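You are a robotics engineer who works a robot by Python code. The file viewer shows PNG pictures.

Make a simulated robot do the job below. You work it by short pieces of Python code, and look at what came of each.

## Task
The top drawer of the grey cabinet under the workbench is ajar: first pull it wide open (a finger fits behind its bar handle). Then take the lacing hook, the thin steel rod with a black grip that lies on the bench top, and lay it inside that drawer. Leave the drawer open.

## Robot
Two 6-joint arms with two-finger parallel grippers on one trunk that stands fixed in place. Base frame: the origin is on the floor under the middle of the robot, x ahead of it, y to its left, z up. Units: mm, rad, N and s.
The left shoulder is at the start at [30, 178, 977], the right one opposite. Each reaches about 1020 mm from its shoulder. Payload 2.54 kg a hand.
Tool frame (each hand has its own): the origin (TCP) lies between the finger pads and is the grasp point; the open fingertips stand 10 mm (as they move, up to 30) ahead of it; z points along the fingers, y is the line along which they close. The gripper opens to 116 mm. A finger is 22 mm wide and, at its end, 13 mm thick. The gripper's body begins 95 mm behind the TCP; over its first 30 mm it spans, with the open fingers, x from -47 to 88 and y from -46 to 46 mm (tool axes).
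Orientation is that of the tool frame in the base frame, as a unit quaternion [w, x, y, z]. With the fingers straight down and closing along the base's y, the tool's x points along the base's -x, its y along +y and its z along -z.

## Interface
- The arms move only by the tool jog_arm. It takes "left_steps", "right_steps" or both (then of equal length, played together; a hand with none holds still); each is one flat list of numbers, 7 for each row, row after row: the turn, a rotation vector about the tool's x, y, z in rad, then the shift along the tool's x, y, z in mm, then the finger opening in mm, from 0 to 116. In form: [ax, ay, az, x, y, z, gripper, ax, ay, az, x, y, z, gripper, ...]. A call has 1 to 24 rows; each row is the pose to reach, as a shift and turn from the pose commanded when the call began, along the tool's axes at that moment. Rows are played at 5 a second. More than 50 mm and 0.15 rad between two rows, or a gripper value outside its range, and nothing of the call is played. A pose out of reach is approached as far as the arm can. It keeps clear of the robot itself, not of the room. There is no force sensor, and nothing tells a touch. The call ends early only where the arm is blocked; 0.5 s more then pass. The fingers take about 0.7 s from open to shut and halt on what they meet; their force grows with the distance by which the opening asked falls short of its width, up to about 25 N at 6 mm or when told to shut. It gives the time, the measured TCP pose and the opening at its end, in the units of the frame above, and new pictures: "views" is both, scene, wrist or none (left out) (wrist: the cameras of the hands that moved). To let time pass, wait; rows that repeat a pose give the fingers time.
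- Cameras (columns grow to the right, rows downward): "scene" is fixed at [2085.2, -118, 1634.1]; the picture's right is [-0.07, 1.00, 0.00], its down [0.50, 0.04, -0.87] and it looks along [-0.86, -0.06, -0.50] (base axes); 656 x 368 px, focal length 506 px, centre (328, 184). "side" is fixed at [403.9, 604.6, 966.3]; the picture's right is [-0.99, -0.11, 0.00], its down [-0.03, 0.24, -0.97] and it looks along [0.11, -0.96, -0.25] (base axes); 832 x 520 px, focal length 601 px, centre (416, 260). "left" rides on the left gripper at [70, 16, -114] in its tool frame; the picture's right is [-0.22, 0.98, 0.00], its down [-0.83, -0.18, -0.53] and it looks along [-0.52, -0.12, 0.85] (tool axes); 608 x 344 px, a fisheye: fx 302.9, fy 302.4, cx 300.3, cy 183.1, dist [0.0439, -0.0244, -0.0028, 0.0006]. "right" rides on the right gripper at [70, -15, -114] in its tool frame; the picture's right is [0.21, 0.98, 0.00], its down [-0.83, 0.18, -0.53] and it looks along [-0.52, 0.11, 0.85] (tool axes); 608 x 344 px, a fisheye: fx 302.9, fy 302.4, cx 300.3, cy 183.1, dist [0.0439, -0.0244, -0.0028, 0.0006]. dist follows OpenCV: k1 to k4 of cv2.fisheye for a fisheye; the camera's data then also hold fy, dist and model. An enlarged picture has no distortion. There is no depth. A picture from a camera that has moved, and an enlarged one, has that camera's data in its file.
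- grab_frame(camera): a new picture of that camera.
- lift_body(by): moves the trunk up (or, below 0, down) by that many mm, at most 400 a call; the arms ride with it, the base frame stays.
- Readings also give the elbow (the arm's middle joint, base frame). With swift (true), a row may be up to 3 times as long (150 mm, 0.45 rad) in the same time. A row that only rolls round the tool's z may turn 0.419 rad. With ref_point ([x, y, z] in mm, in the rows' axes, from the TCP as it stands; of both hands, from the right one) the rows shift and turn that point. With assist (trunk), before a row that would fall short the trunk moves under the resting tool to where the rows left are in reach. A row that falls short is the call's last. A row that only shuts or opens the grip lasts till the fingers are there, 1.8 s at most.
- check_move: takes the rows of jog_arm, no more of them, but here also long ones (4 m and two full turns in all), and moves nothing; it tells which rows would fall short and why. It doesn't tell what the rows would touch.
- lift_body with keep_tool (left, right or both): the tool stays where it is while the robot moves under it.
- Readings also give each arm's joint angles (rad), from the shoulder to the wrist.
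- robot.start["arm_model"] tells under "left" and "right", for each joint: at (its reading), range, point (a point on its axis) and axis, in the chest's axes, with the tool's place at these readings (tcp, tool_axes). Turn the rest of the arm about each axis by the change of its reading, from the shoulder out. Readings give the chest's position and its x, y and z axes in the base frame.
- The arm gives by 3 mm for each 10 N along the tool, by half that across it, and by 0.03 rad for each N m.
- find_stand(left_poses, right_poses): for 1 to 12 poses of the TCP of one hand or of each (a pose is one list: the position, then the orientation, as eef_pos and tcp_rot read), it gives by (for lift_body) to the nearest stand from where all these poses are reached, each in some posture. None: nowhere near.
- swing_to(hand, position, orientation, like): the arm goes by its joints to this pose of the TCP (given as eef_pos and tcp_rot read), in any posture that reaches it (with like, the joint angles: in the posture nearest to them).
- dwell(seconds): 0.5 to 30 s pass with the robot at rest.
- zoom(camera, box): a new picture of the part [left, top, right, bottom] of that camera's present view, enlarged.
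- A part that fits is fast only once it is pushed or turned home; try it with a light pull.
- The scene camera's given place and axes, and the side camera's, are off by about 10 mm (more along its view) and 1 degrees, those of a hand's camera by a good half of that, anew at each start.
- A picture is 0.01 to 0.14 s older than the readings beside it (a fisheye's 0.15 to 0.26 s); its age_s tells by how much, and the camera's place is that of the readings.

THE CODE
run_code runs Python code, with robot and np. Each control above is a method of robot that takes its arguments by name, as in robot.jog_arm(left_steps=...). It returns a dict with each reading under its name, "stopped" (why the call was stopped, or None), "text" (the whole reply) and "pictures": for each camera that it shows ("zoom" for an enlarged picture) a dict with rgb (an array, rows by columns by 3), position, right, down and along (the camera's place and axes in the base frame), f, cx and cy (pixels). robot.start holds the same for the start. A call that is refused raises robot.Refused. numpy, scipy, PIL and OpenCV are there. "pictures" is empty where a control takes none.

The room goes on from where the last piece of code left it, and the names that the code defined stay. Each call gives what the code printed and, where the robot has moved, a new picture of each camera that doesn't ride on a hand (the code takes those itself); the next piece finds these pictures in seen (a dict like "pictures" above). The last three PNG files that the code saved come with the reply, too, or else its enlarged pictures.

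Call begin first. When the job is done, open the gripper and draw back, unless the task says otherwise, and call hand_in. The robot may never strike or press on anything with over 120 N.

Request:
begin()

```text
The code runs in /workdir/runs/start0.
time: 0.0
left_eef_pos: [467.7, -33.3, 970.6]
left_tcp_rot: [0.0, 0.0, 1.0, 0.001]
left_width: 115.9
left_joint angles: [-0.452, 0.213, 0.0, 1.899, 0.0, 1.569, 0.452]
left_elbow: [96.7, 145.8, 1322.6]
right_eef_pos: [356.9, -393.5, 1046.0]
right_tcp_rot: [-0.001, 0.0, 1.0, 0.001]
right_width: 116.3
right_joint angles: [0.583, -0.098, 0.0, 1.677, 0.0, 1.571, -0.583]
right_elbow: [0.9, -157.7, 1329.3]
trunk travel left (down, up): [-25.0, 515.0]
chest position: [2.1, -0.1, 975.4]
chest axes: [[1.0, -0.0004, -0.002], [0.0004, 1.0, 0.001], [0.002, -0.001, 1.0]]
at 0 s; pictures: scene, side
```

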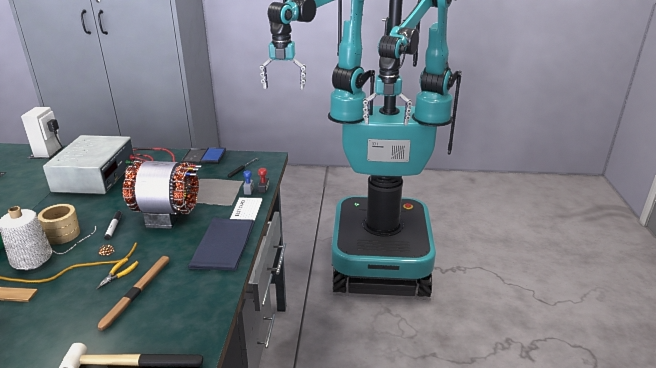

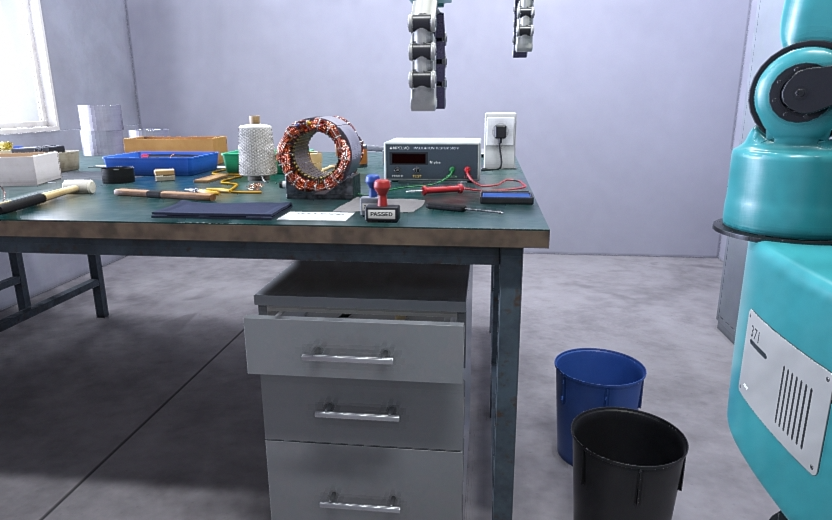

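```python
import json
from PIL import Image
print(robot.start.keys())
print(json.dumps(robot.start['arm_model'],default=lambda o:np.asarray(o).tolist()))
def save(p,name):
    Image.fromarray(np.asarray(p['rgb']).astype('uint8')).save(name)
Z={}
for n,(c,b) in {'a':('side',[340,150,560,260]),'b':('side',[230,270,490,430]),'c':('scene',[190,130,310,210])}.items():
    r=robot.zoom(camera=c,box=b); Z[n]=r['pictures']['zoom']; save(Z[n],n+'.png')
    print({k:v for k,v in Z[n].items() if k!='rgb'},Z[n]['rgb'].shape)
```

```text
dict_keys(['stopped', 'text', 'time', 'left_eef_pos', 'left_tcp_rot', 'left_width', 'left_joint angles', 'left_elbow', 'right_eef_pos', 'right_tcp_rot', 'right_width', 'right_joint angles', 'right_elbow', 'trunk travel left (down, up)', 'chest position', 'chest axes', 'pictures', 'arm_model'])
{"left": {"at": [-0.45169, 0.2131, 0.0, 1.89874, -0.00052, 1.56992, 0.45134], "range": [[-2.25147, 2.25147], [-0.90757, 1.46608], [0.0, 0.0], [0.48869, 2.9147], [-2.86234, 2.86234], [-2.00713, 2.00713], [-3.00197, 3.00197]], "point": [[28.4, 178.9, -162.5], [28.1, 179.1, 1.2], [48.0, 169.4, 104.9], [94.7, 146.8, 347.0], [372.9, 11.8, 242.5], [462.8, -31.9, 242.7], [463.0, -31.9, 177.7]], "axis": [[-0.002, 0.001, 1.0], [0.0, 0.0, 0.0], [0.0, 0.0, 0.0], [0.0, 0.0, 0.0], [-0.8997, 0.4365, -0.0022], [0.4365, 0.8997, 0.0005], [-0.003, 0.001, 1.0]], "slides": [false, false, false, false, false, false, false], "tcp": [463.6, -32.1, -2.3], "tool_axes": [[-1.0, 0.0004, -0.003], [0.0004, 1.0, -0.001], [0.003, -0.001, -1.0]]}, "right": {"at": [0.58277, -0.09704, 0.0, 1.67709, 0.00052, 1.56992, -0.58242], "range": [[-2.25147, 2.25147], [-0.90757, 1.46608], [0.0, 0.0], [0.48869, 2.9147], [-2.86234, 2.86234], [-2.00713, 2.00713], [-3.00197, 3.00197]], "point": [[28.4, -177.3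, -162.2], [28.1, -177.2, 1.5], [19.3, -171.4, 107.1], [-1.2, -158.0, 353.4], [269.8, -336.7, 319.5], [353.3, -391.7, 319.7], [353.5, -391.8, 254.7]], "axis": [[0.002, -0.001, -1.0], [0.0, 0.0, 0.0], [0.0, 0.0, 0.0], [0.0, 0.0, 0.0], [0.8349, -0.5504, 0.0022], [0.5504, 0.8349, 0.0008], [0.003, -0.001, -1.0]], "slides": [false, false, false, false, false, false, false], "tcp": [354.0, -392.0, 74.7], "tool_axes": [[-1.0, 0.0004, -0.003], [0.0004, 1.0, -0.001], [0.003, -0.001, -1.0]]}}
{'position': array([403.9, 604.6, 966.3]), 'right': array([-0.9937, -0.1121,  0.    ]), 'down': array([-0.0275,  0.2442, -0.9693]), 'along': array([ 0.1086, -0.9632, -0.2457]), 'f': 2274.5, 'cx': 287.4, 'cy': 468.0, 'age_s': 0.074} (520, 832, 3)
{'position': array([403.9, 604.6, 966.3]), 'right': array([-0.9937, -0.1121,  0.    ]), 'down': array([-0.0275,  0.2442, -0.9693]), 'along': array([ 0.1086, -0.9632, -0.2457]), 'f': 1924.6, 'cx': 595.2, 'cy': -28.0, 'age_s': 0.074} (520, 832, 3)
{'position': array([2085.2, -118. , 1634.1]), 'right': array([-0.0718,  0.9974,  0.    ]), 'down': array([ 0.4999,  0.036 , -0.8653]), 'along': array([-0.8631, -0.0622, -0.5012]), 'f': 2325.5, 'cx': 686.8, 'cy': 248.4, 'age_s': 0.06} (368, 656, 3)
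at 0 s; pictures: a.png, b.png, c.png
```

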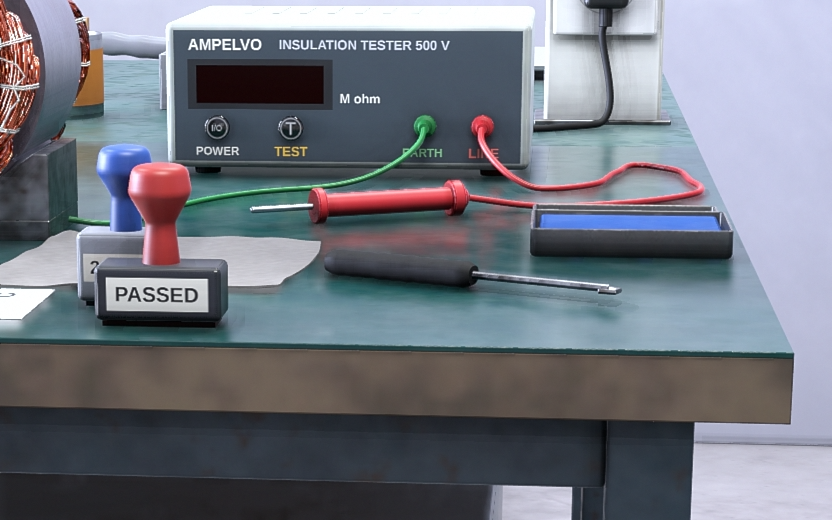

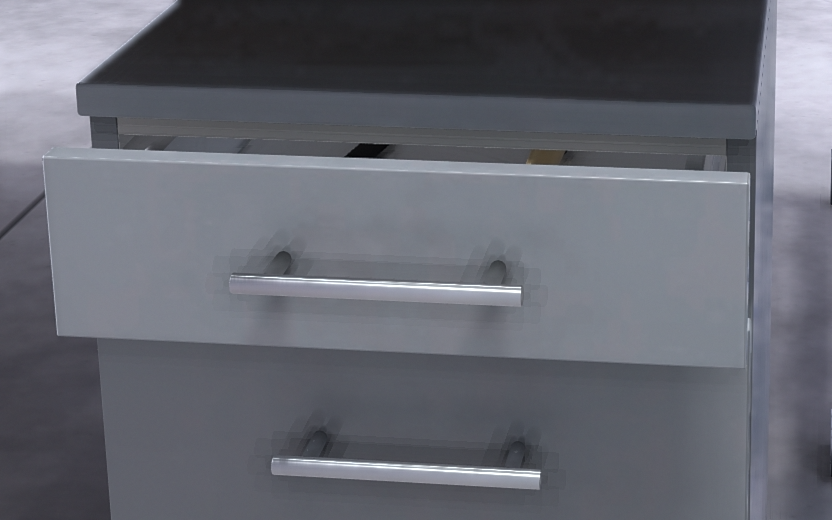

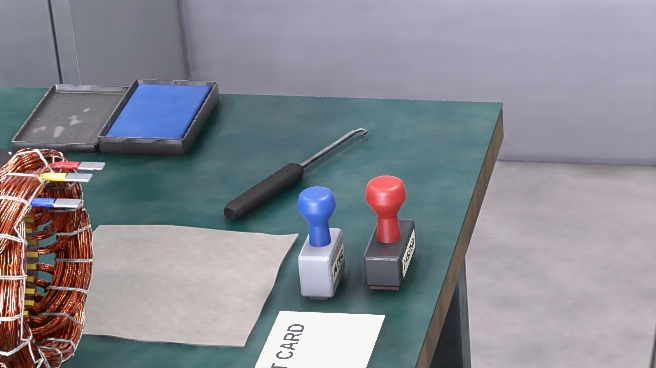

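```python
r=robot.zoom(camera='scene',box=[200,200,360,360]); Z['d']=r['pictures']['zoom']; save(Z['d'],'d.png')
print({k:v for k,v in Z['d'].items() if k!='rgb'},Z['d']['rgb'].shape)
for c in ['left','right']:
    r=robot.grab_frame(camera=c); Z[c]=r['pictures'][c]; save(Z[c],c+'.png')
    print({k:v for k,v in Z[c].items() if k!='rgb'})
```

```text
{'position': array([2085.2, -118. , 1634.1]), 'right': array([-0.0718,  0.9974,  0.    ]), 'down': array([ 0.4999,  0.036 , -0.8653]), 'along': array([-0.8631, -0.0622, -0.5012]), 'f': 1162.7, 'cx': 438.4, 'cy': -36.8, 'age_s': 0.06} (368, 656, 3)
{'position': array([ 397.8,  -17.5, 1084.1]), 'right': array([ 2.151e-01,  9.766e-01, -8.000e-04]), 'down': array([ 0.8257, -0.1814,  0.5341]), 'along': array([ 0.5215, -0.1155, -0.8455]), 'f': 302.9, 'cx': 300.3, 'cy': 183.1, 'fy': 302.4, 'dist': array([ 0.0439, -0.0244, -0.0028,  0.0006]), 'model': 'fisheye', 'age_s': 0.229}
{'position': array([ 289. , -409.6, 1162. ]), 'right': array([-0.2142,  0.9768,  0.0033]), 'down': array([0.8268, 0.1795, 0.533 ]), 'along': array([ 0.5201,  0.1169, -0.8461]), 'f': 302.9, 'cx': 300.3, 'cy': 183.1, 'fy': 302.4, 'dist': array([ 0.0439, -0.0244, -0.0028,  0.0006]), 'model': 'fisheye', 'age_s': 0.23}
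at 0 s; pictures: d.png, left.png, right.png
```

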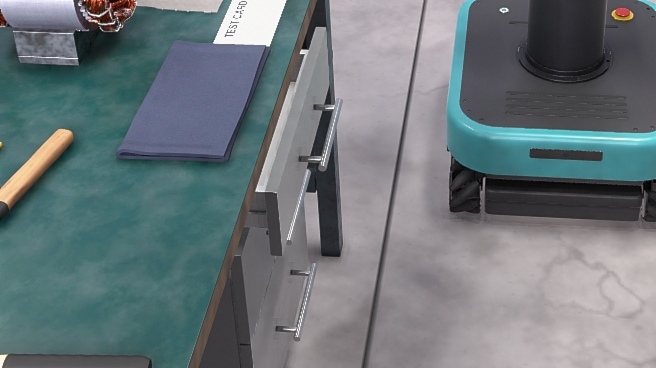

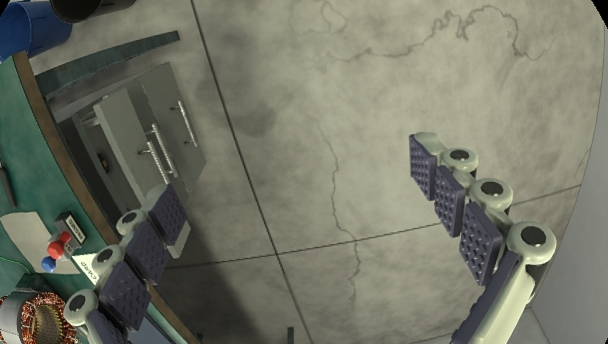

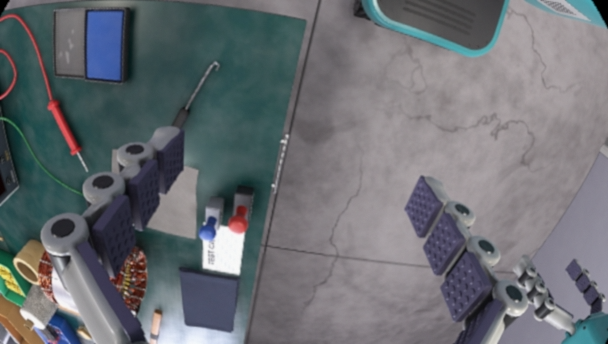

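```python
import cv2
from scipy.spatial.transform import Rotation as Rot
np.set_printoptions(precision=3,suppress=True,linewidth=150)
def ray(p,u,v):
    if p.get('model')=='fisheye':
        K=np.array([[p['f'],0,p['cx']],[0,p['fy'],p['cy']],[0,0,1.]])
        xy=cv2.fisheye.undistortPoints(np.array([[[u,v]]],float),K,np.array(p['dist'],float))[0,0]
    else: xy=[(u-p['cx'])/p['f'],(v-p['cy'])/p['f']]
    d=xy[0]*np.array(p['right'])+xy[1]*np.array(p['down'])+np.array(p['along'])
    return np.array(p['position'],float),d/np.linalg.norm(d)
def proj(p,X):
    d=np.array(X,float)-p['position']; c=np.array([d@p['right'],d@p['down'],d@p['along']])
    if p.get('model')=='fisheye':
        K=np.array([[p['f'],0,p['cx']],[0,p['fy'],p['cy']],[0,0,1.]])
        return cv2.fisheye.distortPoints((c[:2]/c[2]).reshape(1,1,2),K,np.array(p['dist'],float))[0,0]
    return np.array([p['cx']+p['f']*c[0]/c[2],p['cy']+p['f']*c[1]/c[2]])
def tri(*obs):
    A=np.zeros((3,3));b=np.zeros(3);R=[ray(*o) for o in obs]
    for o,d in R:
        M=np.eye(3)-np.outer(d,d);A+=M;b+=M@o
    X=np.linalg.solve(A,b)
    return X,[round(float(np.linalg.norm(np.cross(X-o,d))),1) for o,d in R]
def onplane(p,u,v,ax,val):
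    o,d=ray(p,u,v); return o+d*(val-o[ax])/d[ax]
print('hook tip',tri((Z['a'],620,290),(Z['c'],366,131),(Z['right'],217,64)))
print('hook grip/rod',tri((Z['a'],475,274),(Z['c'],300,168),(Z['right'],184,111)))
print('hook end',tri((Z['a'],326,263),(Z['c'],229,214)))
print('bench corner',tri((Z['a'],793,354),(Z['c'],503,102),(Z['right'],305,19)))
print('handle near end',tri((Z['b'],522,296),(Z['d'],339,101),(Z['left'],154,126)))
print('handle far end',tri((Z['b'],230,284),(Z['d'],322,168)))
print('drawer top near',tri((Z['b'],749,174),(Z['d'],327,28)))
print('drawer top far',tri((Z['b'],44,157),(Z['d'],277,193)))
print('drawer bot far',tri((Z['b'],57,334),(Z['d'],283,256)))
print('red stamp top',tri((Z['a'],160,166),(Z['c'],386,181)))
print('blue stamp top',tri((Z['a'],123,147),(Z['c'],316,191)))
```

```text
hook tip (array([ 374.856, -506.518,  761.861]), [18.0, 16.6, 4.7])
hook grip/rod (array([ 447.907, -546.843,  763.179]), [17.4, 15.5, 4.9])
hook end (array([ 524.878, -590.78 ,  761.056]), [14.9, 14.9])
bench corner (array([ 298.277, -403.579,  753.483]), [15.3, 15.6, 3.4])
handle near end (array([ 557.515, -392.098,  498.103]), [22.2, 16.2, 15.2])
handle far end (array([ 738.756, -396.769,  505.257]), [15.1, 15.1])
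drawer top near (array([ 442.543, -431.327,  567.371]), [20.0, 20.0])
drawer top far (array([ 863.335, -437.028,  563.449]), [15.6, 15.6])
drawer bot far (array([ 864.862, -437.498,  447.488]), [16.6, 16.6])
red stamp top (array([ 589.402, -450.302,  829.237]), [13.7, 13.7])
blue stamp top (array([ 615.434, -496.744,  832.981]), [13.5, 13.5])
at 0 s; pictures: none, as the robot has not moved
```

```python
S=dict(robot.start)
def q2R(q): return Rot.from_quat([q[1],q[2],q[3],q[0]])
def R2q(R):
    q=R.as_quat(); return [float(q[3]),float(q[0]),float(q[1]),float(q[2])]
def pose(h): return np.array(S[h+'_eef_pos'],float),q2R(S[h+'_tcp_rot'])
G={'left':116,'right':116}
def upd(r):
    for k,v in r.items():
        if k not in('pictures','text'): S[k]=v
    return r
def rows(h,pos,R=None,grip=None,step=40,astep=0.12,hold=0):
    p0,R0=pose(h)
    if R is None: R=R0
    if grip is None: grip=G[h]
    d=R0.inv().apply(np.array(pos,float)-p0); a=(R0.inv()*R).as_rotvec()
    n=int(max(1,np.ceil(np.linalg.norm(d)/step),np.ceil(np.linalg.norm(a)/astep)))
    out=[]
    for i in list(range(1,n+1))+[n]*hold:
        out+=[float(x) for x in list(a*i/n)+list(d*i/n)+[grip]]
    return out
def show(h):
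    p,R=pose(h); M=R.as_matrix()
    print(h,'pos',p,'z',M[:,2],'y',M[:,1],'w',S[h+'_width'],'q',S[h+'_joint angles'],'elbow',S[h+'_elbow'],'stopped',S.get('stopped'))
def move(h,pos,R=None,grip=None,step=40,astep=0.12,hold=0,views='none',**kw):
    rw=rows(h,pos,R,grip,step,astep,hold)
    assert len(rw)<=24*7,len(rw)/7
    if grip is not None: G[h]=grip
    r=upd(robot.jog_arm(**{h+'_steps':rw},views=views,**kw)); show(h); return r
def chk(h,pos,R=None):
    rw=rows(h,pos,R,None,60,0.2)
    print(robot.check_move(**{h+'_steps':rw})['text'])
def grab(c,name=None):
    p=robot.grab_frame(camera=c)['pictures'][c]
    if name: save(p,name+'.png'); Z[name]=p
    return p
def zoom(c,box,name):
    p=robot.zoom(camera=c,box=[int(b) for b in box])['pictures']['zoom']; save(p,name+'.png'); Z[name]=p; return p
Rdown=q2R([0,0,1,0])
def Rtilt(deg): return Rot.from_euler('x',-deg,degrees=True)*Rdown
print(Rtilt(35).as_matrix())
def P(p,R): return [float(x) for x in p]+R2q(R)
for t in (25,35,45):
    print(t,robot.find_stand(right_poses=[P([650,y,500],Rtilt(t)) for y in (-395,-250,-100,0,60)])['text'])
chk('left',[430,280,1020])
move('left',[430,280,1020])
chk('right',[560,-250,800],Rtilt(30))
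```

```text
[[-1.     0.     0.   ]
 [ 0.     0.819 -0.574]
 [-0.    -0.574 -0.819]]
25 by: None
35 by: None
45 by: None
every row is in reach
left pos [ 428.6  280.  1019.3] z [ 0.     0.002 -1.   ] y [0.002 1.    0.002] w 115.9 q [0.251, -0.028, 0.0, 1.765, -0.002, 1.571, -0.251] elbow [20.3, 174.4, 1331.9] stopped None
every row is in reach
at 3 s; pictures: scene, side
```

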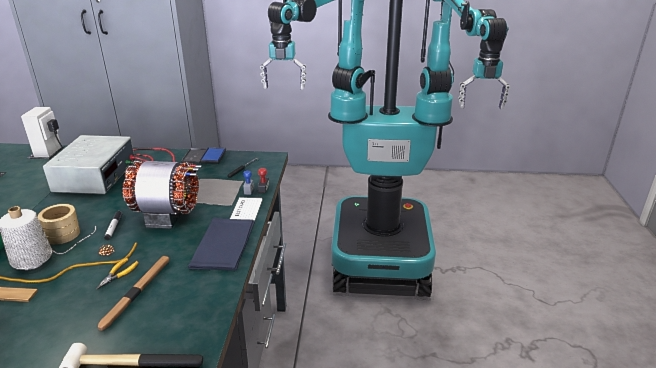

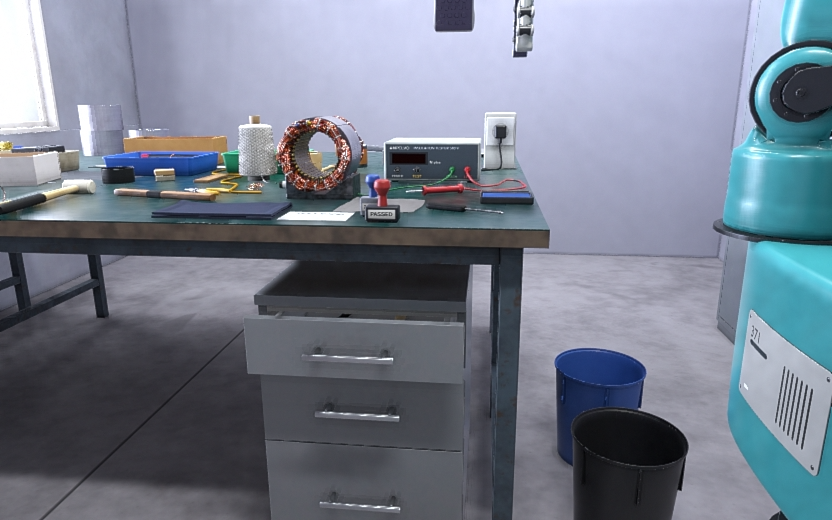

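```python
for t in (20,30,45,60):
    print(t,[(y,robot.find_stand(right_poses=[P([650,y,500],Rtilt(t))])['text']) for y in (-395,-250,-150,-100,-50,0)])
```

```text
20 [(-395, 'by: None'), (-250, 'by: None'), (-150, 'by: None'), (-100, 'by: None'), (-50, 'by: None'), (0, 'by: None')]
30 [(-395, 'by: None'), (-250, 'by: None'), (-150, 'by: None'), (-100, 'by: None'), (-50, 'by: None'), (0, 'by: None')]
45 [(-395, 'by: None'), (-250, 'by: None'), (-150, 'by: None'), (-100, 'by: None'), (-50, 'by: None'), (0, 'by: None')]
60 [(-395, 'by: None'), (-250, 'by: None'), (-150, 'by: None'), (-100, 'by: None'), (-50, 'by: None'), (0, 'by: None')]
at 3 s; pictures: scene, side
```

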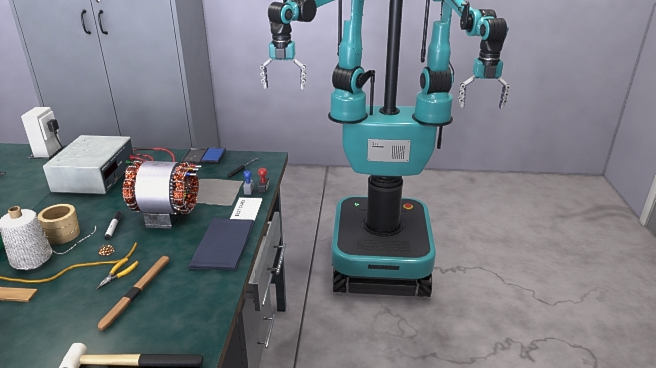

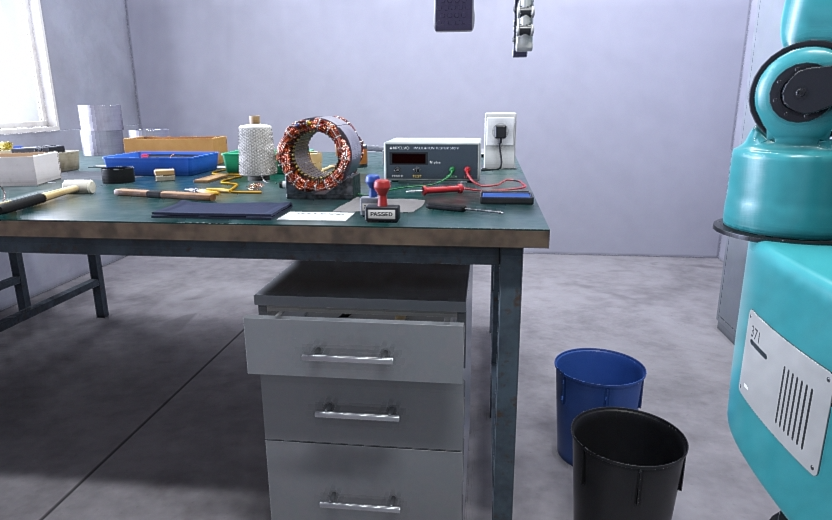

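```python
for t in (0,20,30):
    print('tilt',t); chk('right',[640,-300,500],Rtilt(t))
for x in (520,560,600,640):
    print(x,[(t,z,robot.find_stand(right_poses=[P([x,-395,z],Rtilt(t))])['text']) for t,z in ((10,500),(20,500),(30,500),(20,530))])
```

```text
tilt 0
every row is in reach
tilt 20
every row is in reach
tilt 30
right hand would fall short: row 11 (row 11: joint 2 at its end (1 is at the shoulder); short by 14.0 mm and 0.017 rad; no clear posture reaches the last pose from here; it does with the tool turned by [0.262, 0.0, 0.0] rad about the base axes; with assist the robot looks for a place from which the rows are in reach)
520 [(10, 500, 'by: 0.0'), (20, 500, 'by: None'), (30, 500, 'by: None'), (20, 530, 'by: None')]
560 [(10, 500, 'by: 0.0'), (20, 500, 'by: 0.0'), (30, 500, 'by: 0.0'), (20, 530, 'by: 0.0')]
600 [(10, 500, 'by: 0.0'), (20, 500, 'by: 0.0'), (30, 500, 'by: None'), (20, 530, 'by: 0.0')]
640 [(10, 500, 'by: None'), (20, 500, 'by: None'), (30, 500, 'by: None'), (20, 530, 'by: 0.0')]
at 3 s; pictures: scene, side
```

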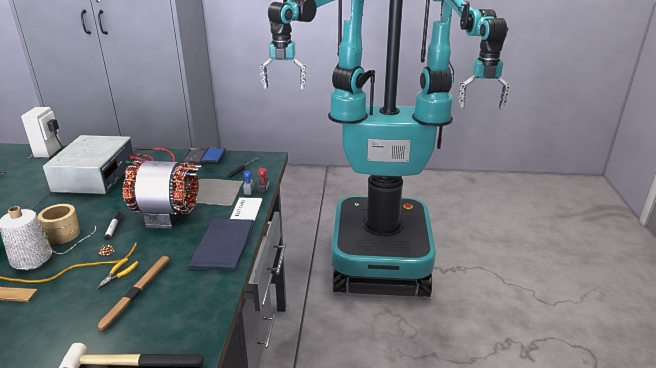

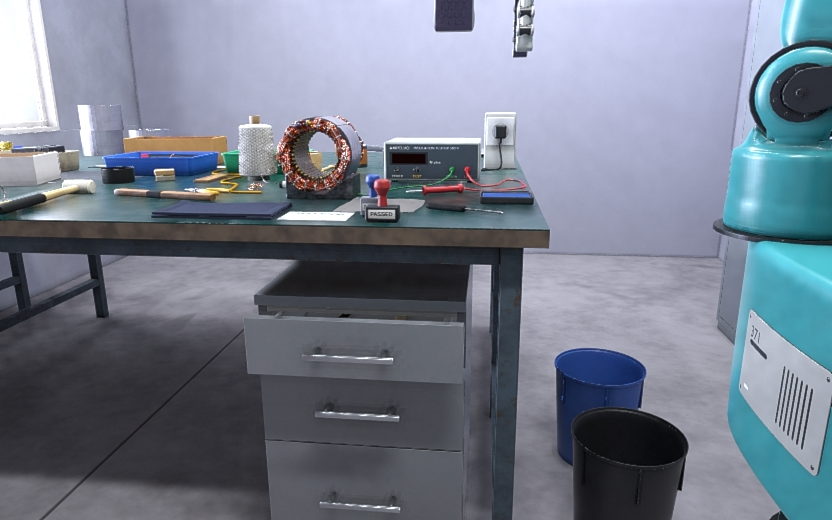

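```python
move('right',[480,-250,950],Rtilt(20))
move('right',[560,-230,760],Rtilt(20)); robot.dwell(seconds=0.5); grab('right','r1')
move('right',[640,-250,620],Rtilt(20)); robot.dwell(seconds=0.5); grab('right','r2')
```

```text
right pos [ 479.  -251.6  948.6] z [ 0.004 -0.343 -0.939] y [ 0.003  0.939 -0.343] w 116.3 q [-0.026, 0.154, 0.0, 2.032, -0.351, 1.576, 0.028] elbow [85.1, -176.0, 1327.7] stopped None
right pos [ 559.3 -227.3  760.8] z [ 0.002 -0.344 -0.939] y [ 0.002  0.939 -0.344] w 116.3 q [-0.065, 0.689, 0.0, 2.468, -0.351, 1.59, 0.065] elbow [256.5, -164.9, 1250.3] stopped None
right pos [ 638.5 -250.2  619.3] z [-0.007 -0.343 -0.939] y [-0.005  0.939 -0.343] w 116.3 q [-0.017, 1.15, 0.0, 2.536, -0.349, 1.581, 0.012] elbow [354.1, -172.4, 1120.1] stopped None
at 10 s; pictures: scene, side, r1.png, r2.png
```

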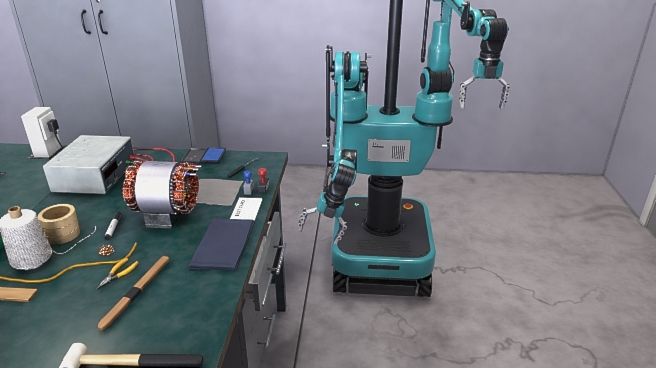

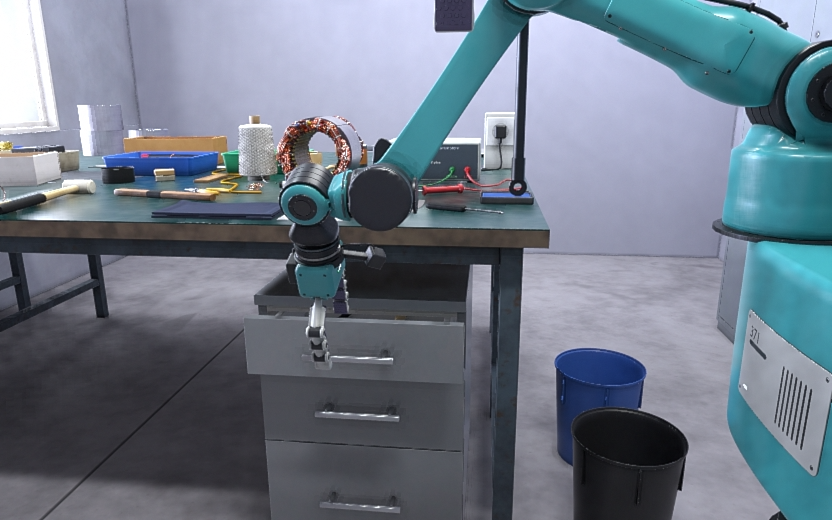

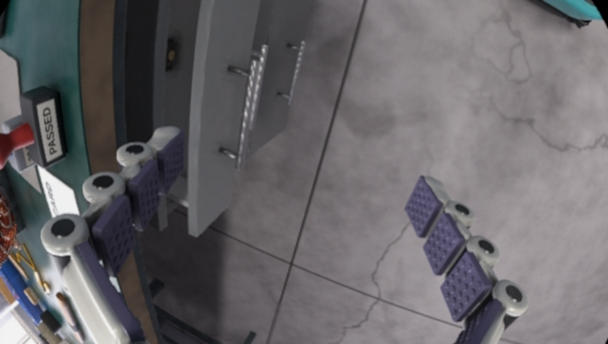

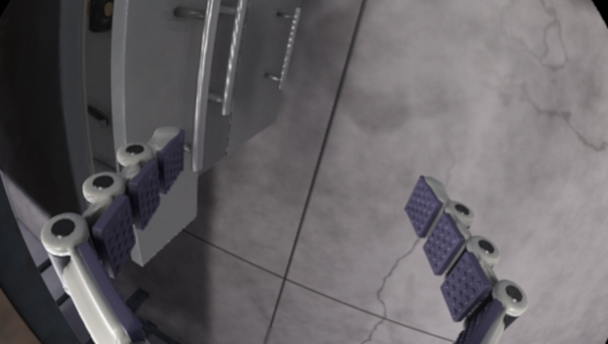

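```python
move('right',[540,-240,590],Rtilt(20),grip=40); robot.dwell(seconds=0.5); grab('right','r3'); zoom('right',[100,20,400,250],'z3')
move('right',[560,-310,620],Rtilt(20)); robot.dwell(seconds=0.5); grab('right','r4'); zoom('right',[120,20,420,250],'z4')
```

```text
right pos [ 541.8 -239.8  590.8] z [ 0.003 -0.343 -0.939] y [ 0.005  0.939 -0.343] w 39.6 q [-0.042, 1.103, 0.0, 2.855, -0.349, 1.576, 0.045] elbow [343.8, -165.2, 1136.2] stopped None
right pos [ 560.1 -311.3  620.4] z [-0.003 -0.337 -0.941] y [-0.005  0.941 -0.337] w 39.6 q [0.096, 1.042, 0.0, 2.745, -0.342, 1.541, -0.093] elbow [334.7, -206.5, 1152.9] stopped None
at 13 s; pictures: scene, side, z3.png, r4.png, z4.png
```

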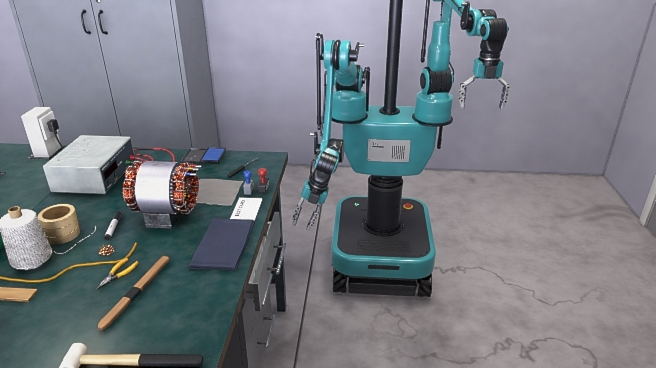

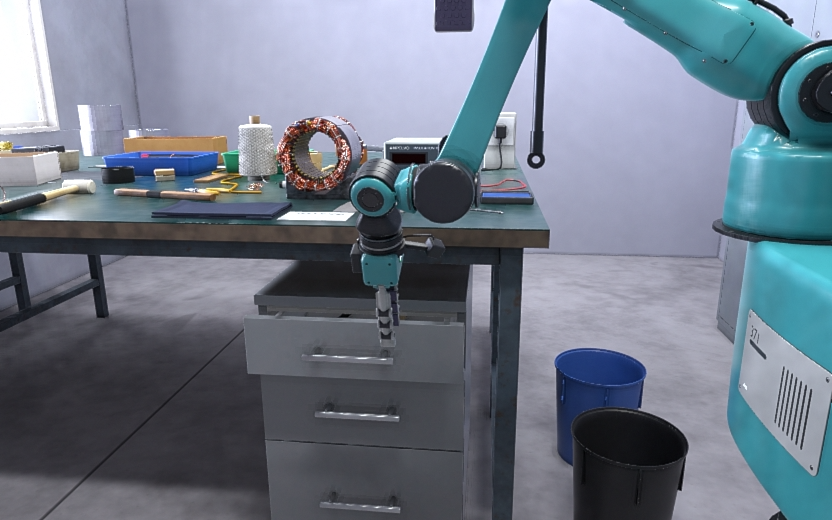

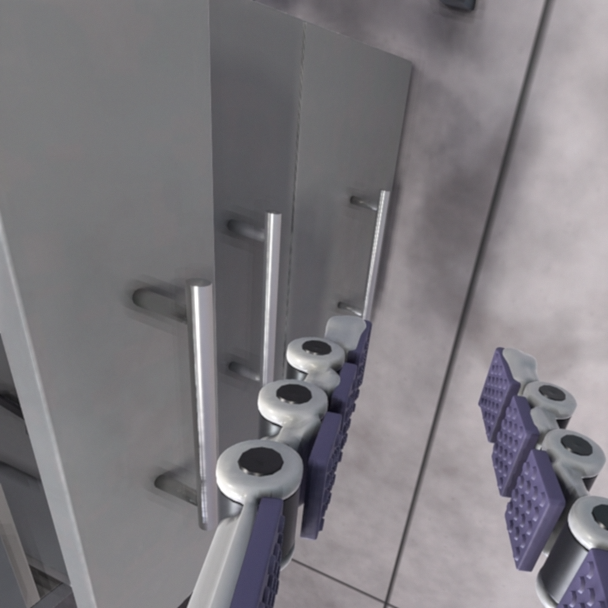

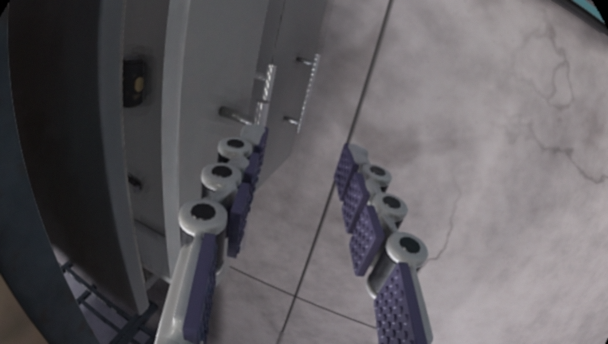

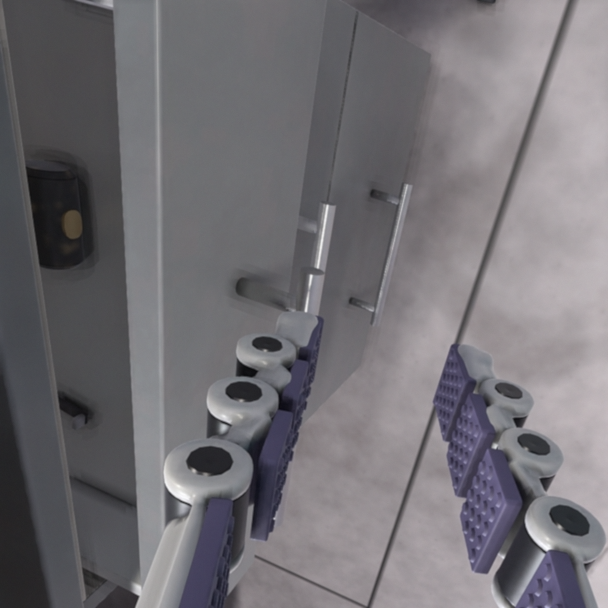

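```python
print('near end',tri((Z['z3'],200,284),(Z['z4'],314,272),(Z['r1'],265,46)))
print('near end +side',tri((Z['z3'],200,284),(Z['z4'],314,272),(Z['r1'],265,46),(Z['b'],522,296)))
print('far end',tri((Z['z3'],208,528),(Z['r2'],197,169),(Z['r1'],240,166)))
print('near post foot',tri((Z['z3'],141,298),(Z['z4'],243,288),(Z['r1'],231,69),(Z['r2'],178,12)))
print('far post foot',tri((Z['z3'],161,481),(Z['r1'],223,151)))
print('front top far corner',tri((Z['r4'],169,284),(Z['r2'],142,265),(Z['r1'],196,235)))
print('2nd handle near end',tri((Z['z3'],274,213),(Z['z4'],328,204)))
print('3rd handle near end',tri((Z['z3'],386,191),(Z['z4'],408,185),(Z['r1'],303,42)))
for n,pts in {'z3':[(0,215),(88,600)],'z4':[(160,5),(168,480)]}.items():
    for u,v in pts: print(n,onplane(Z[n],u,v,2,565))
print(proj(Z['r4'],pose('right')[0]))
```

```text
near end (array([ 548.433, -358.544,  548.18 ]), [6.3, 9.1, 8.6])
near end +side (array([ 552.417, -364.667,  536.376]), [5.0, 8.4, 10.9, 2.0])
far end (array([ 724.704, -374.857,  523.644]), [2.0, 1.5, 2.8])
near post foot (array([ 585.321, -415.591,  518.05 ]), [0.5, 0.5, 0.9, 1.1])
far post foot (array([ 712.423, -413.869,  516.14 ]), [1.4, 1.4])
front top far corner (array([ 947.055, -497.234,  495.241]), [27.7, 20.0, 19.0])
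2nd handle near end (array([ 566.185, -442.919,  362.629]), [0.6, 0.6])
3rd handle near end (array([ 565.981, -445.141,  144.325]), [0.7, 1.3, 1.9])
z3 [ 543.444 -431.752  565.   ]
z3 [ 789.607 -434.252  565.   ]
z4 [ 481.182 -426.668  565.   ]
z4 [ 682.066 -422.635  565.   ]
[301.063 181.182]
at 13 s; pictures: none, as the robot has not moved
```

```python
print('near end',tri((Z['z3'],200,284),(Z['z4'],314,272)))
print('near end',tri((Z['z3'],200,284),(Z['z4'],314,272),(Z['r1'],255,55)))
def crop(name,box,k=4,out='crop'):
    im=Image.fromarray(Z[name]['rgb']).crop(box); im=im.resize((im.width*k,im.height*k),Image.BICUBIC); im.save(out+'.png')
crop('r1',(200,20,320,180),5)
print(onplane(Z['z3'],208,528,2,517),onplane(Z['z3'],200,284,2,517),onplane(Z['r2'],197,169,2,517))
```

```text
near end (array([ 566.861, -380.535,  515.175]), [0.6, 0.6])
near end (array([ 561.556, -376.669,  523.519]), [3.6, 1.7, 4.5])
[ 734.146 -378.405  517.   ] [ 566.529 -378.829  517.   ] [ 731.536 -380.087  517.   ]
at 13 s; pictures: crop.png
```

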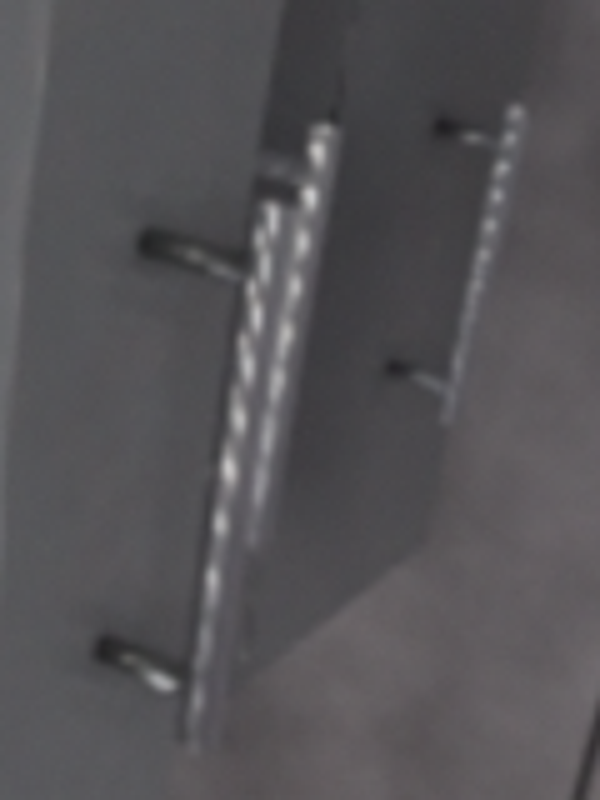

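```python
def intool(h,p,u,v,ax,val):
    p0,R0=pose(h); o,d=ray(p,u,v); o=R0.inv().apply(o-p0); d=R0.inv().apply(d)
    return o+d*(val-o[ax])/d[ax]
for uv in [(322,318),(455,346),(267,344),(508,391),(243,391),(534,443),(209,461),(569,519)]:
    print(uv,intool('right',Z['z4'],*uv,0,11))
def wrist_ok(p,R,sz=952):
    w=np.array(p)-245*R.apply([0,0,1]); r=np.hypot(w[0]-30,w[1]+178)-100; z=w[2]-sz
    D=np.hypot(r,z); a=np.arctan2(r,z)
    q2=a-np.arccos((353.6**2+D*D-326.4**2)/(2*353.6*D)); q4=a+np.arccos((326.4**2+D*D-353.6**2)/(2*326.4*D))
    return round(q2,3),round(q4,3)
print(wrist_ok(*pose('right'),977))
for x in (615,630,648):
  for t in (15,20,25):
    print(x,t,[wrist_ok([x,y,515],Rtilt(t)) for y in (-380,-250,-100,0,50)])
```

```text
(322, 318) [ 11.    -19.715  27.074]
(455, 346) [11.    21.944 26.504]
(267, 344) [ 11.    -31.737   2.827]
(508, 391) [11.    33.868  3.081]
(243, 391) [ 11.    -32.364 -21.667]
(534, 443) [ 11.     34.766 -20.829]
(209, 461) [ 11.    -32.717 -46.342]
(569, 519) [ 11.     35.023 -45.554]
(np.float64(1.053), np.float64(2.745))
615 15 [(np.float64(1.327), np.float64(2.636)), (np.float64(1.306), np.float64(2.685)), (np.float64(1.328), np.float64(2.634)), (np.float64(1.377), np.float64(2.536)), (np.float64(1.417), np.float64(2.466))]
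615 20 [(np.float64(1.338), np.float64(2.654)), (np.float64(1.322), np.float64(2.69)), (np.float64(1.352), np.float64(2.623)), (np.float64(1.408), np.float64(2.513)), (np.float64(1.453), np.float64(2.436))]
615 25 [(np.float64(1.354), np.float64(2.671)), (np.float64(1.345), np.float64(2.694)), (np.float64(1.382), np.float64(2.611)), (np.float64(1.445), np.float64(2.488)), (np.float64(1.496), np.float64(2.403))]
630 15 [(np.float64(1.349), np.float64(2.591)), (np.float64(1.326), np.float64(2.64)), (np.float64(1.35), np.float64(2.589)), (np.float64(1.403), np.float64(2.489)), (np.float64(1.446), np.float64(2.418))]
630 20 [(np.float64(1.359), np.float64(2.609)), (np.float64(1.342), np.float64(2.644)), (np.float64(1.374), np.float64(2.577)), (np.float64(1.435), np.float64(2.465)), (np.float64(1.484), np.float64(2.386))]
630 25 [(np.float64(1.375), np.float64(2.625)), (np.float64(1.364), np.float64(2.648)), (np.float64(1.404), np.float64(2.564)), (np.float64(1.474), np.float64(2.439)), (np.float64(1.53), np.float64(2.35))]
648 15 [(np.float64(1.378), np.float64(2.534)), (np.float64(1.353), np.float64(2.584)), (np.float64(1.379), np.float64(2.532)), (np.float64(1.438), np.float64(2.431)), (np.float64(1.485), np.float64(2.356))]
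648 20 [(np.float64(1.387), np.float64(2.552)), (np.float64(1.369), np.float64(2.588)), (np.float64(1.404), np.float64(2.52)), (np.float64(1.472), np.float64(2.405)), (np.float64(1.527), np.float64(2.32))]
648 25 [(np.float64(1.403), np.float64(2.568)), (np.float64(1.391), np.float64(2.591)), (np.float64(1.435), np.float64(2.506)), (np.float64(1.513), np.float64(2.376)), (np.float64(1.578), np.float64(2.28))]
at 13 s; pictures: none, as the robot has not moved
```

```python
r=upd(robot.lift_body(by=-24)); print(r['text'])
Rg=Rtilt(20); yt=Rg.apply([0,1,0]); zt=Rg.apply([0,0,1])
bar=np.array([630,-379.5,517.])
Tg=bar-9*zt+5*yt
print(Tg)
move('right',Tg-60*zt,Rg,grip=36,step=25); robot.dwell(seconds=0.5); grab('right','r5'); zoom('right',[170,0,430,250],'z5'); zoom('scene',[240,190,340,290],'s5')
```

```text
time: 14.4
left_eef_pos: [429.2, 280.5, 995.8]
left_tcp_rot: [0.0, 0.0, 1.0, 0.001]
left_width: 115.9
left_joint angles: [0.253, -0.031, 0.0, 1.772, 0.0, 1.569, -0.253]
left_elbow: [18.7, 172.0, 1309.0]
right_eef_pos: [559.8, -311.6, 596.8]
right_tcp_rot: [-0.002, -0.002, 0.985, -0.172]
right_width: 39.6
right_joint angles: [0.094, 1.049, 0.0, 2.752, -0.346, 1.539, -0.091]
right_elbow: [334.0, -207.9, 1130.1]
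trunk travel left (down, up): [-1.0, 539.0]
chest position: [3.1, -0.4, 954.7]
chest axes: [[1.0, 0.0, -0.0027], [0.0, 1.0, 0.0], [0.0027, 0.0, 1.0]]
[ 630.    -371.723  523.747]
right pos [ 630.7 -350.5  579.6] z [ 0.    -0.339 -0.941] y [-0.002  0.941 -0.339] w 35.6 q [0.148, 1.187, 0.0, 2.569, -0.34, 1.517, -0.141] elbow [352.0, -229.1, 1090.4] stopped None
at 16 s; pictures: scene, side, r5.png, z5.png, s5.png
```

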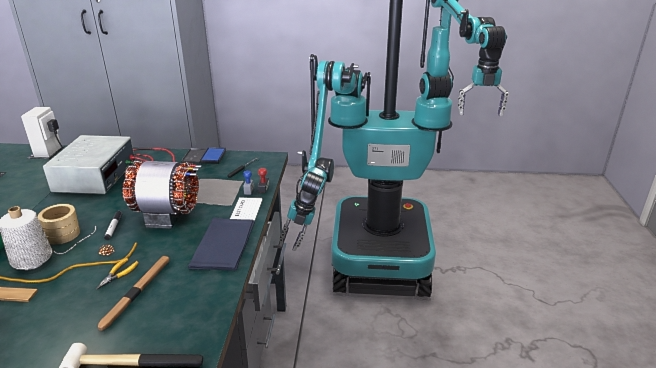

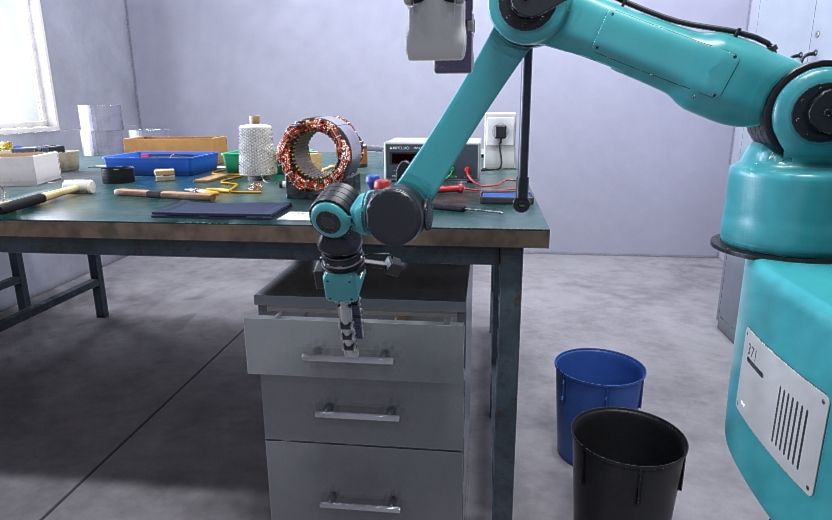

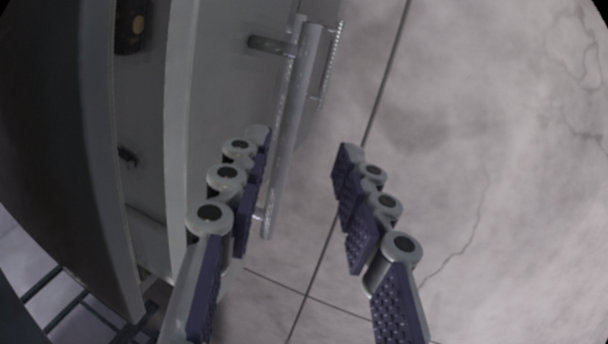

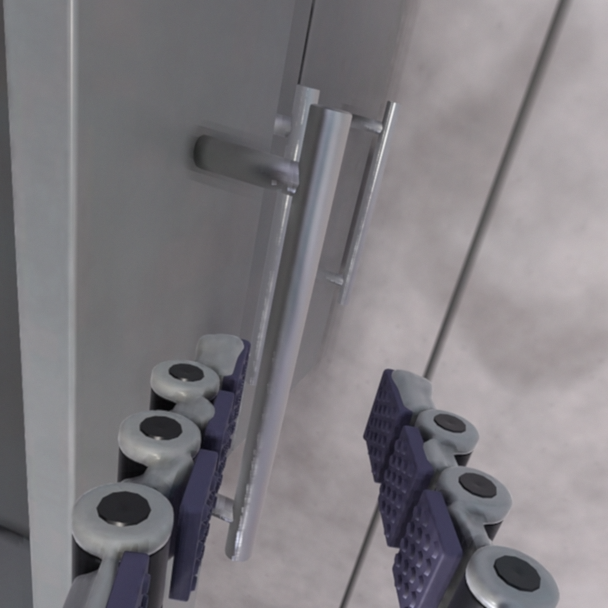

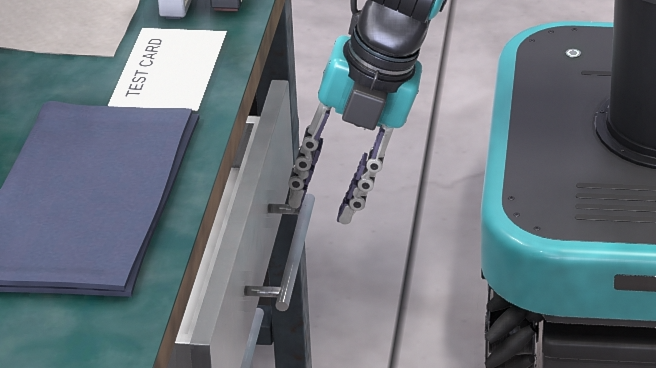

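```python
print('near end',tri((Z['z3'],200,284),(Z['z4'],314,272),(Z['z5'],330,110)))
print('far end',tri((Z['z3'],208,528),(Z['r2'],197,169),(Z['z5'],237,555)))
print('near post foot',tri((Z['z3'],141,298),(Z['z4'],243,288),(Z['r2'],178,12),(Z['z5'],203,152)))
move('right',Tg-25*zt,Rg,step=15); robot.dwell(seconds=0.5); zoom('right',[170,0,430,250],'z6'); zoom('scene',[250,220,320,290],'s6')
```

```text
near end (array([ 567.573, -381.924,  513.462]), [0.7, 0.8, 0.6])
far end (array([ 732.695, -379.719,  517.188]), [1.9, 1.2, 1.1])
near post foot (array([ 586.128, -417.514,  516.392]), [0.7, 0.5, 0.9, 0.7])
right pos [ 630.2 -363.4  547.6] z [ 0.002 -0.347 -0.938] y [-0.002  0.938 -0.347] w 35.6 q [0.166, 1.269, 0.0, 2.602, -0.349, 1.506, -0.155] elbow [362.1, -233.1, 1060.0] stopped None
at 18 s; pictures: scene, side, z6.png, s6.png
```

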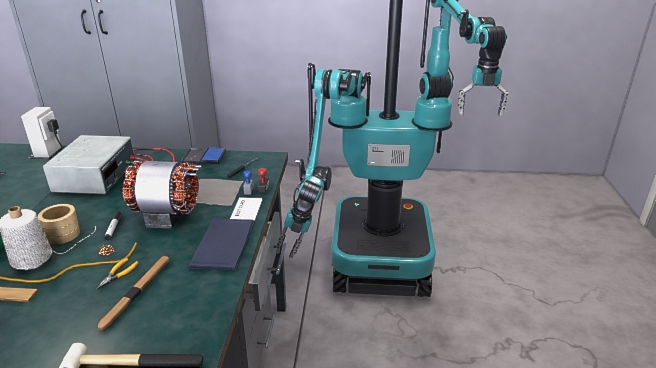

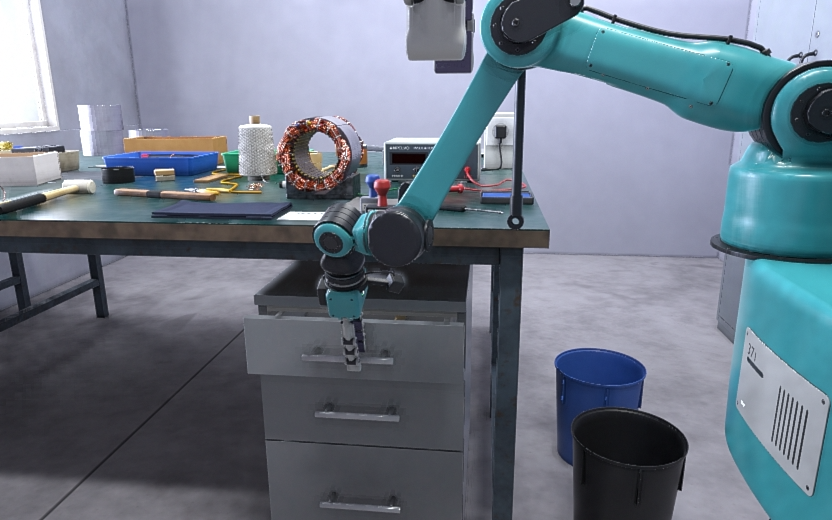

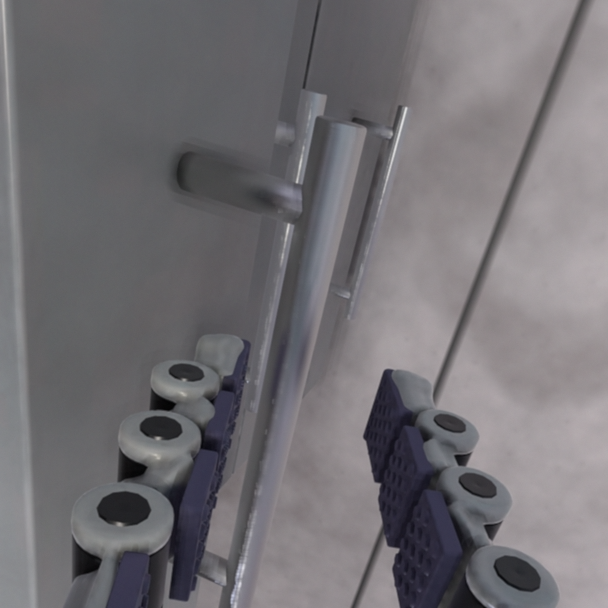

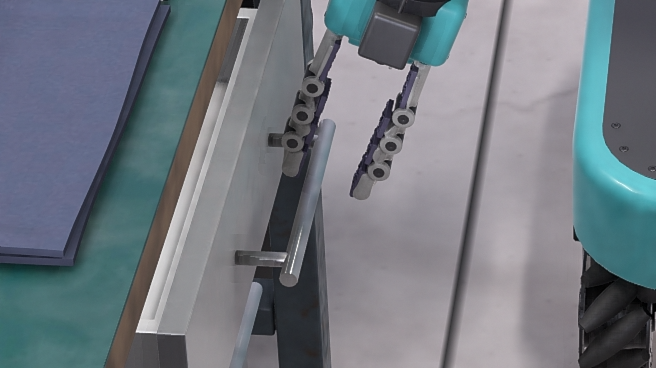

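```python
bar=np.array([630,-381,515.])
Tg=bar-10*zt+5*yt
move('right',Tg,Rg,step=10); robot.dwell(seconds=0.5); zoom('right',[170,0,430,250],'z7')
move('right',bar-10*zt+1*yt,Rg,grip=22,step=10)
move('right',bar-10*zt+1*yt,Rg,grip=0,hold=3)
zoom('right',[170,0,430,250],'z8'); zoom('scene',[250,220,320,290],'s8')
```

```text
right pos [ 629.7 -372.5  522.1] z [-0.001 -0.337 -0.941] y [ 0.004  0.941 -0.337] w 35.6 q [0.185, 1.335, 0.0, 2.615, -0.34, 1.506, -0.168] elbow [367.2, -241.0, 1036.9] stopped None
right pos [ 629.8 -377.7  524.2] z [ 0.    -0.347 -0.938] y [ 0.     0.938 -0.347] w 21.4 q [0.188, 1.332, 0.0, 2.611, -0.347, 1.503, -0.178] elbow [366.5, -244.9, 1040.5] stopped None
right pos [ 629.7 -378.2  524.4] z [ 0.    -0.347 -0.938] y [ 0.     0.938 -0.347] w 11.1 q [0.19, 1.332, 0.0, 2.611, -0.349, 1.503, -0.178] elbow [366.5, -244.9, 1040.5] stopped None
at 22 s; pictures: scene, side, z7.png, z8.png, s8.png
```

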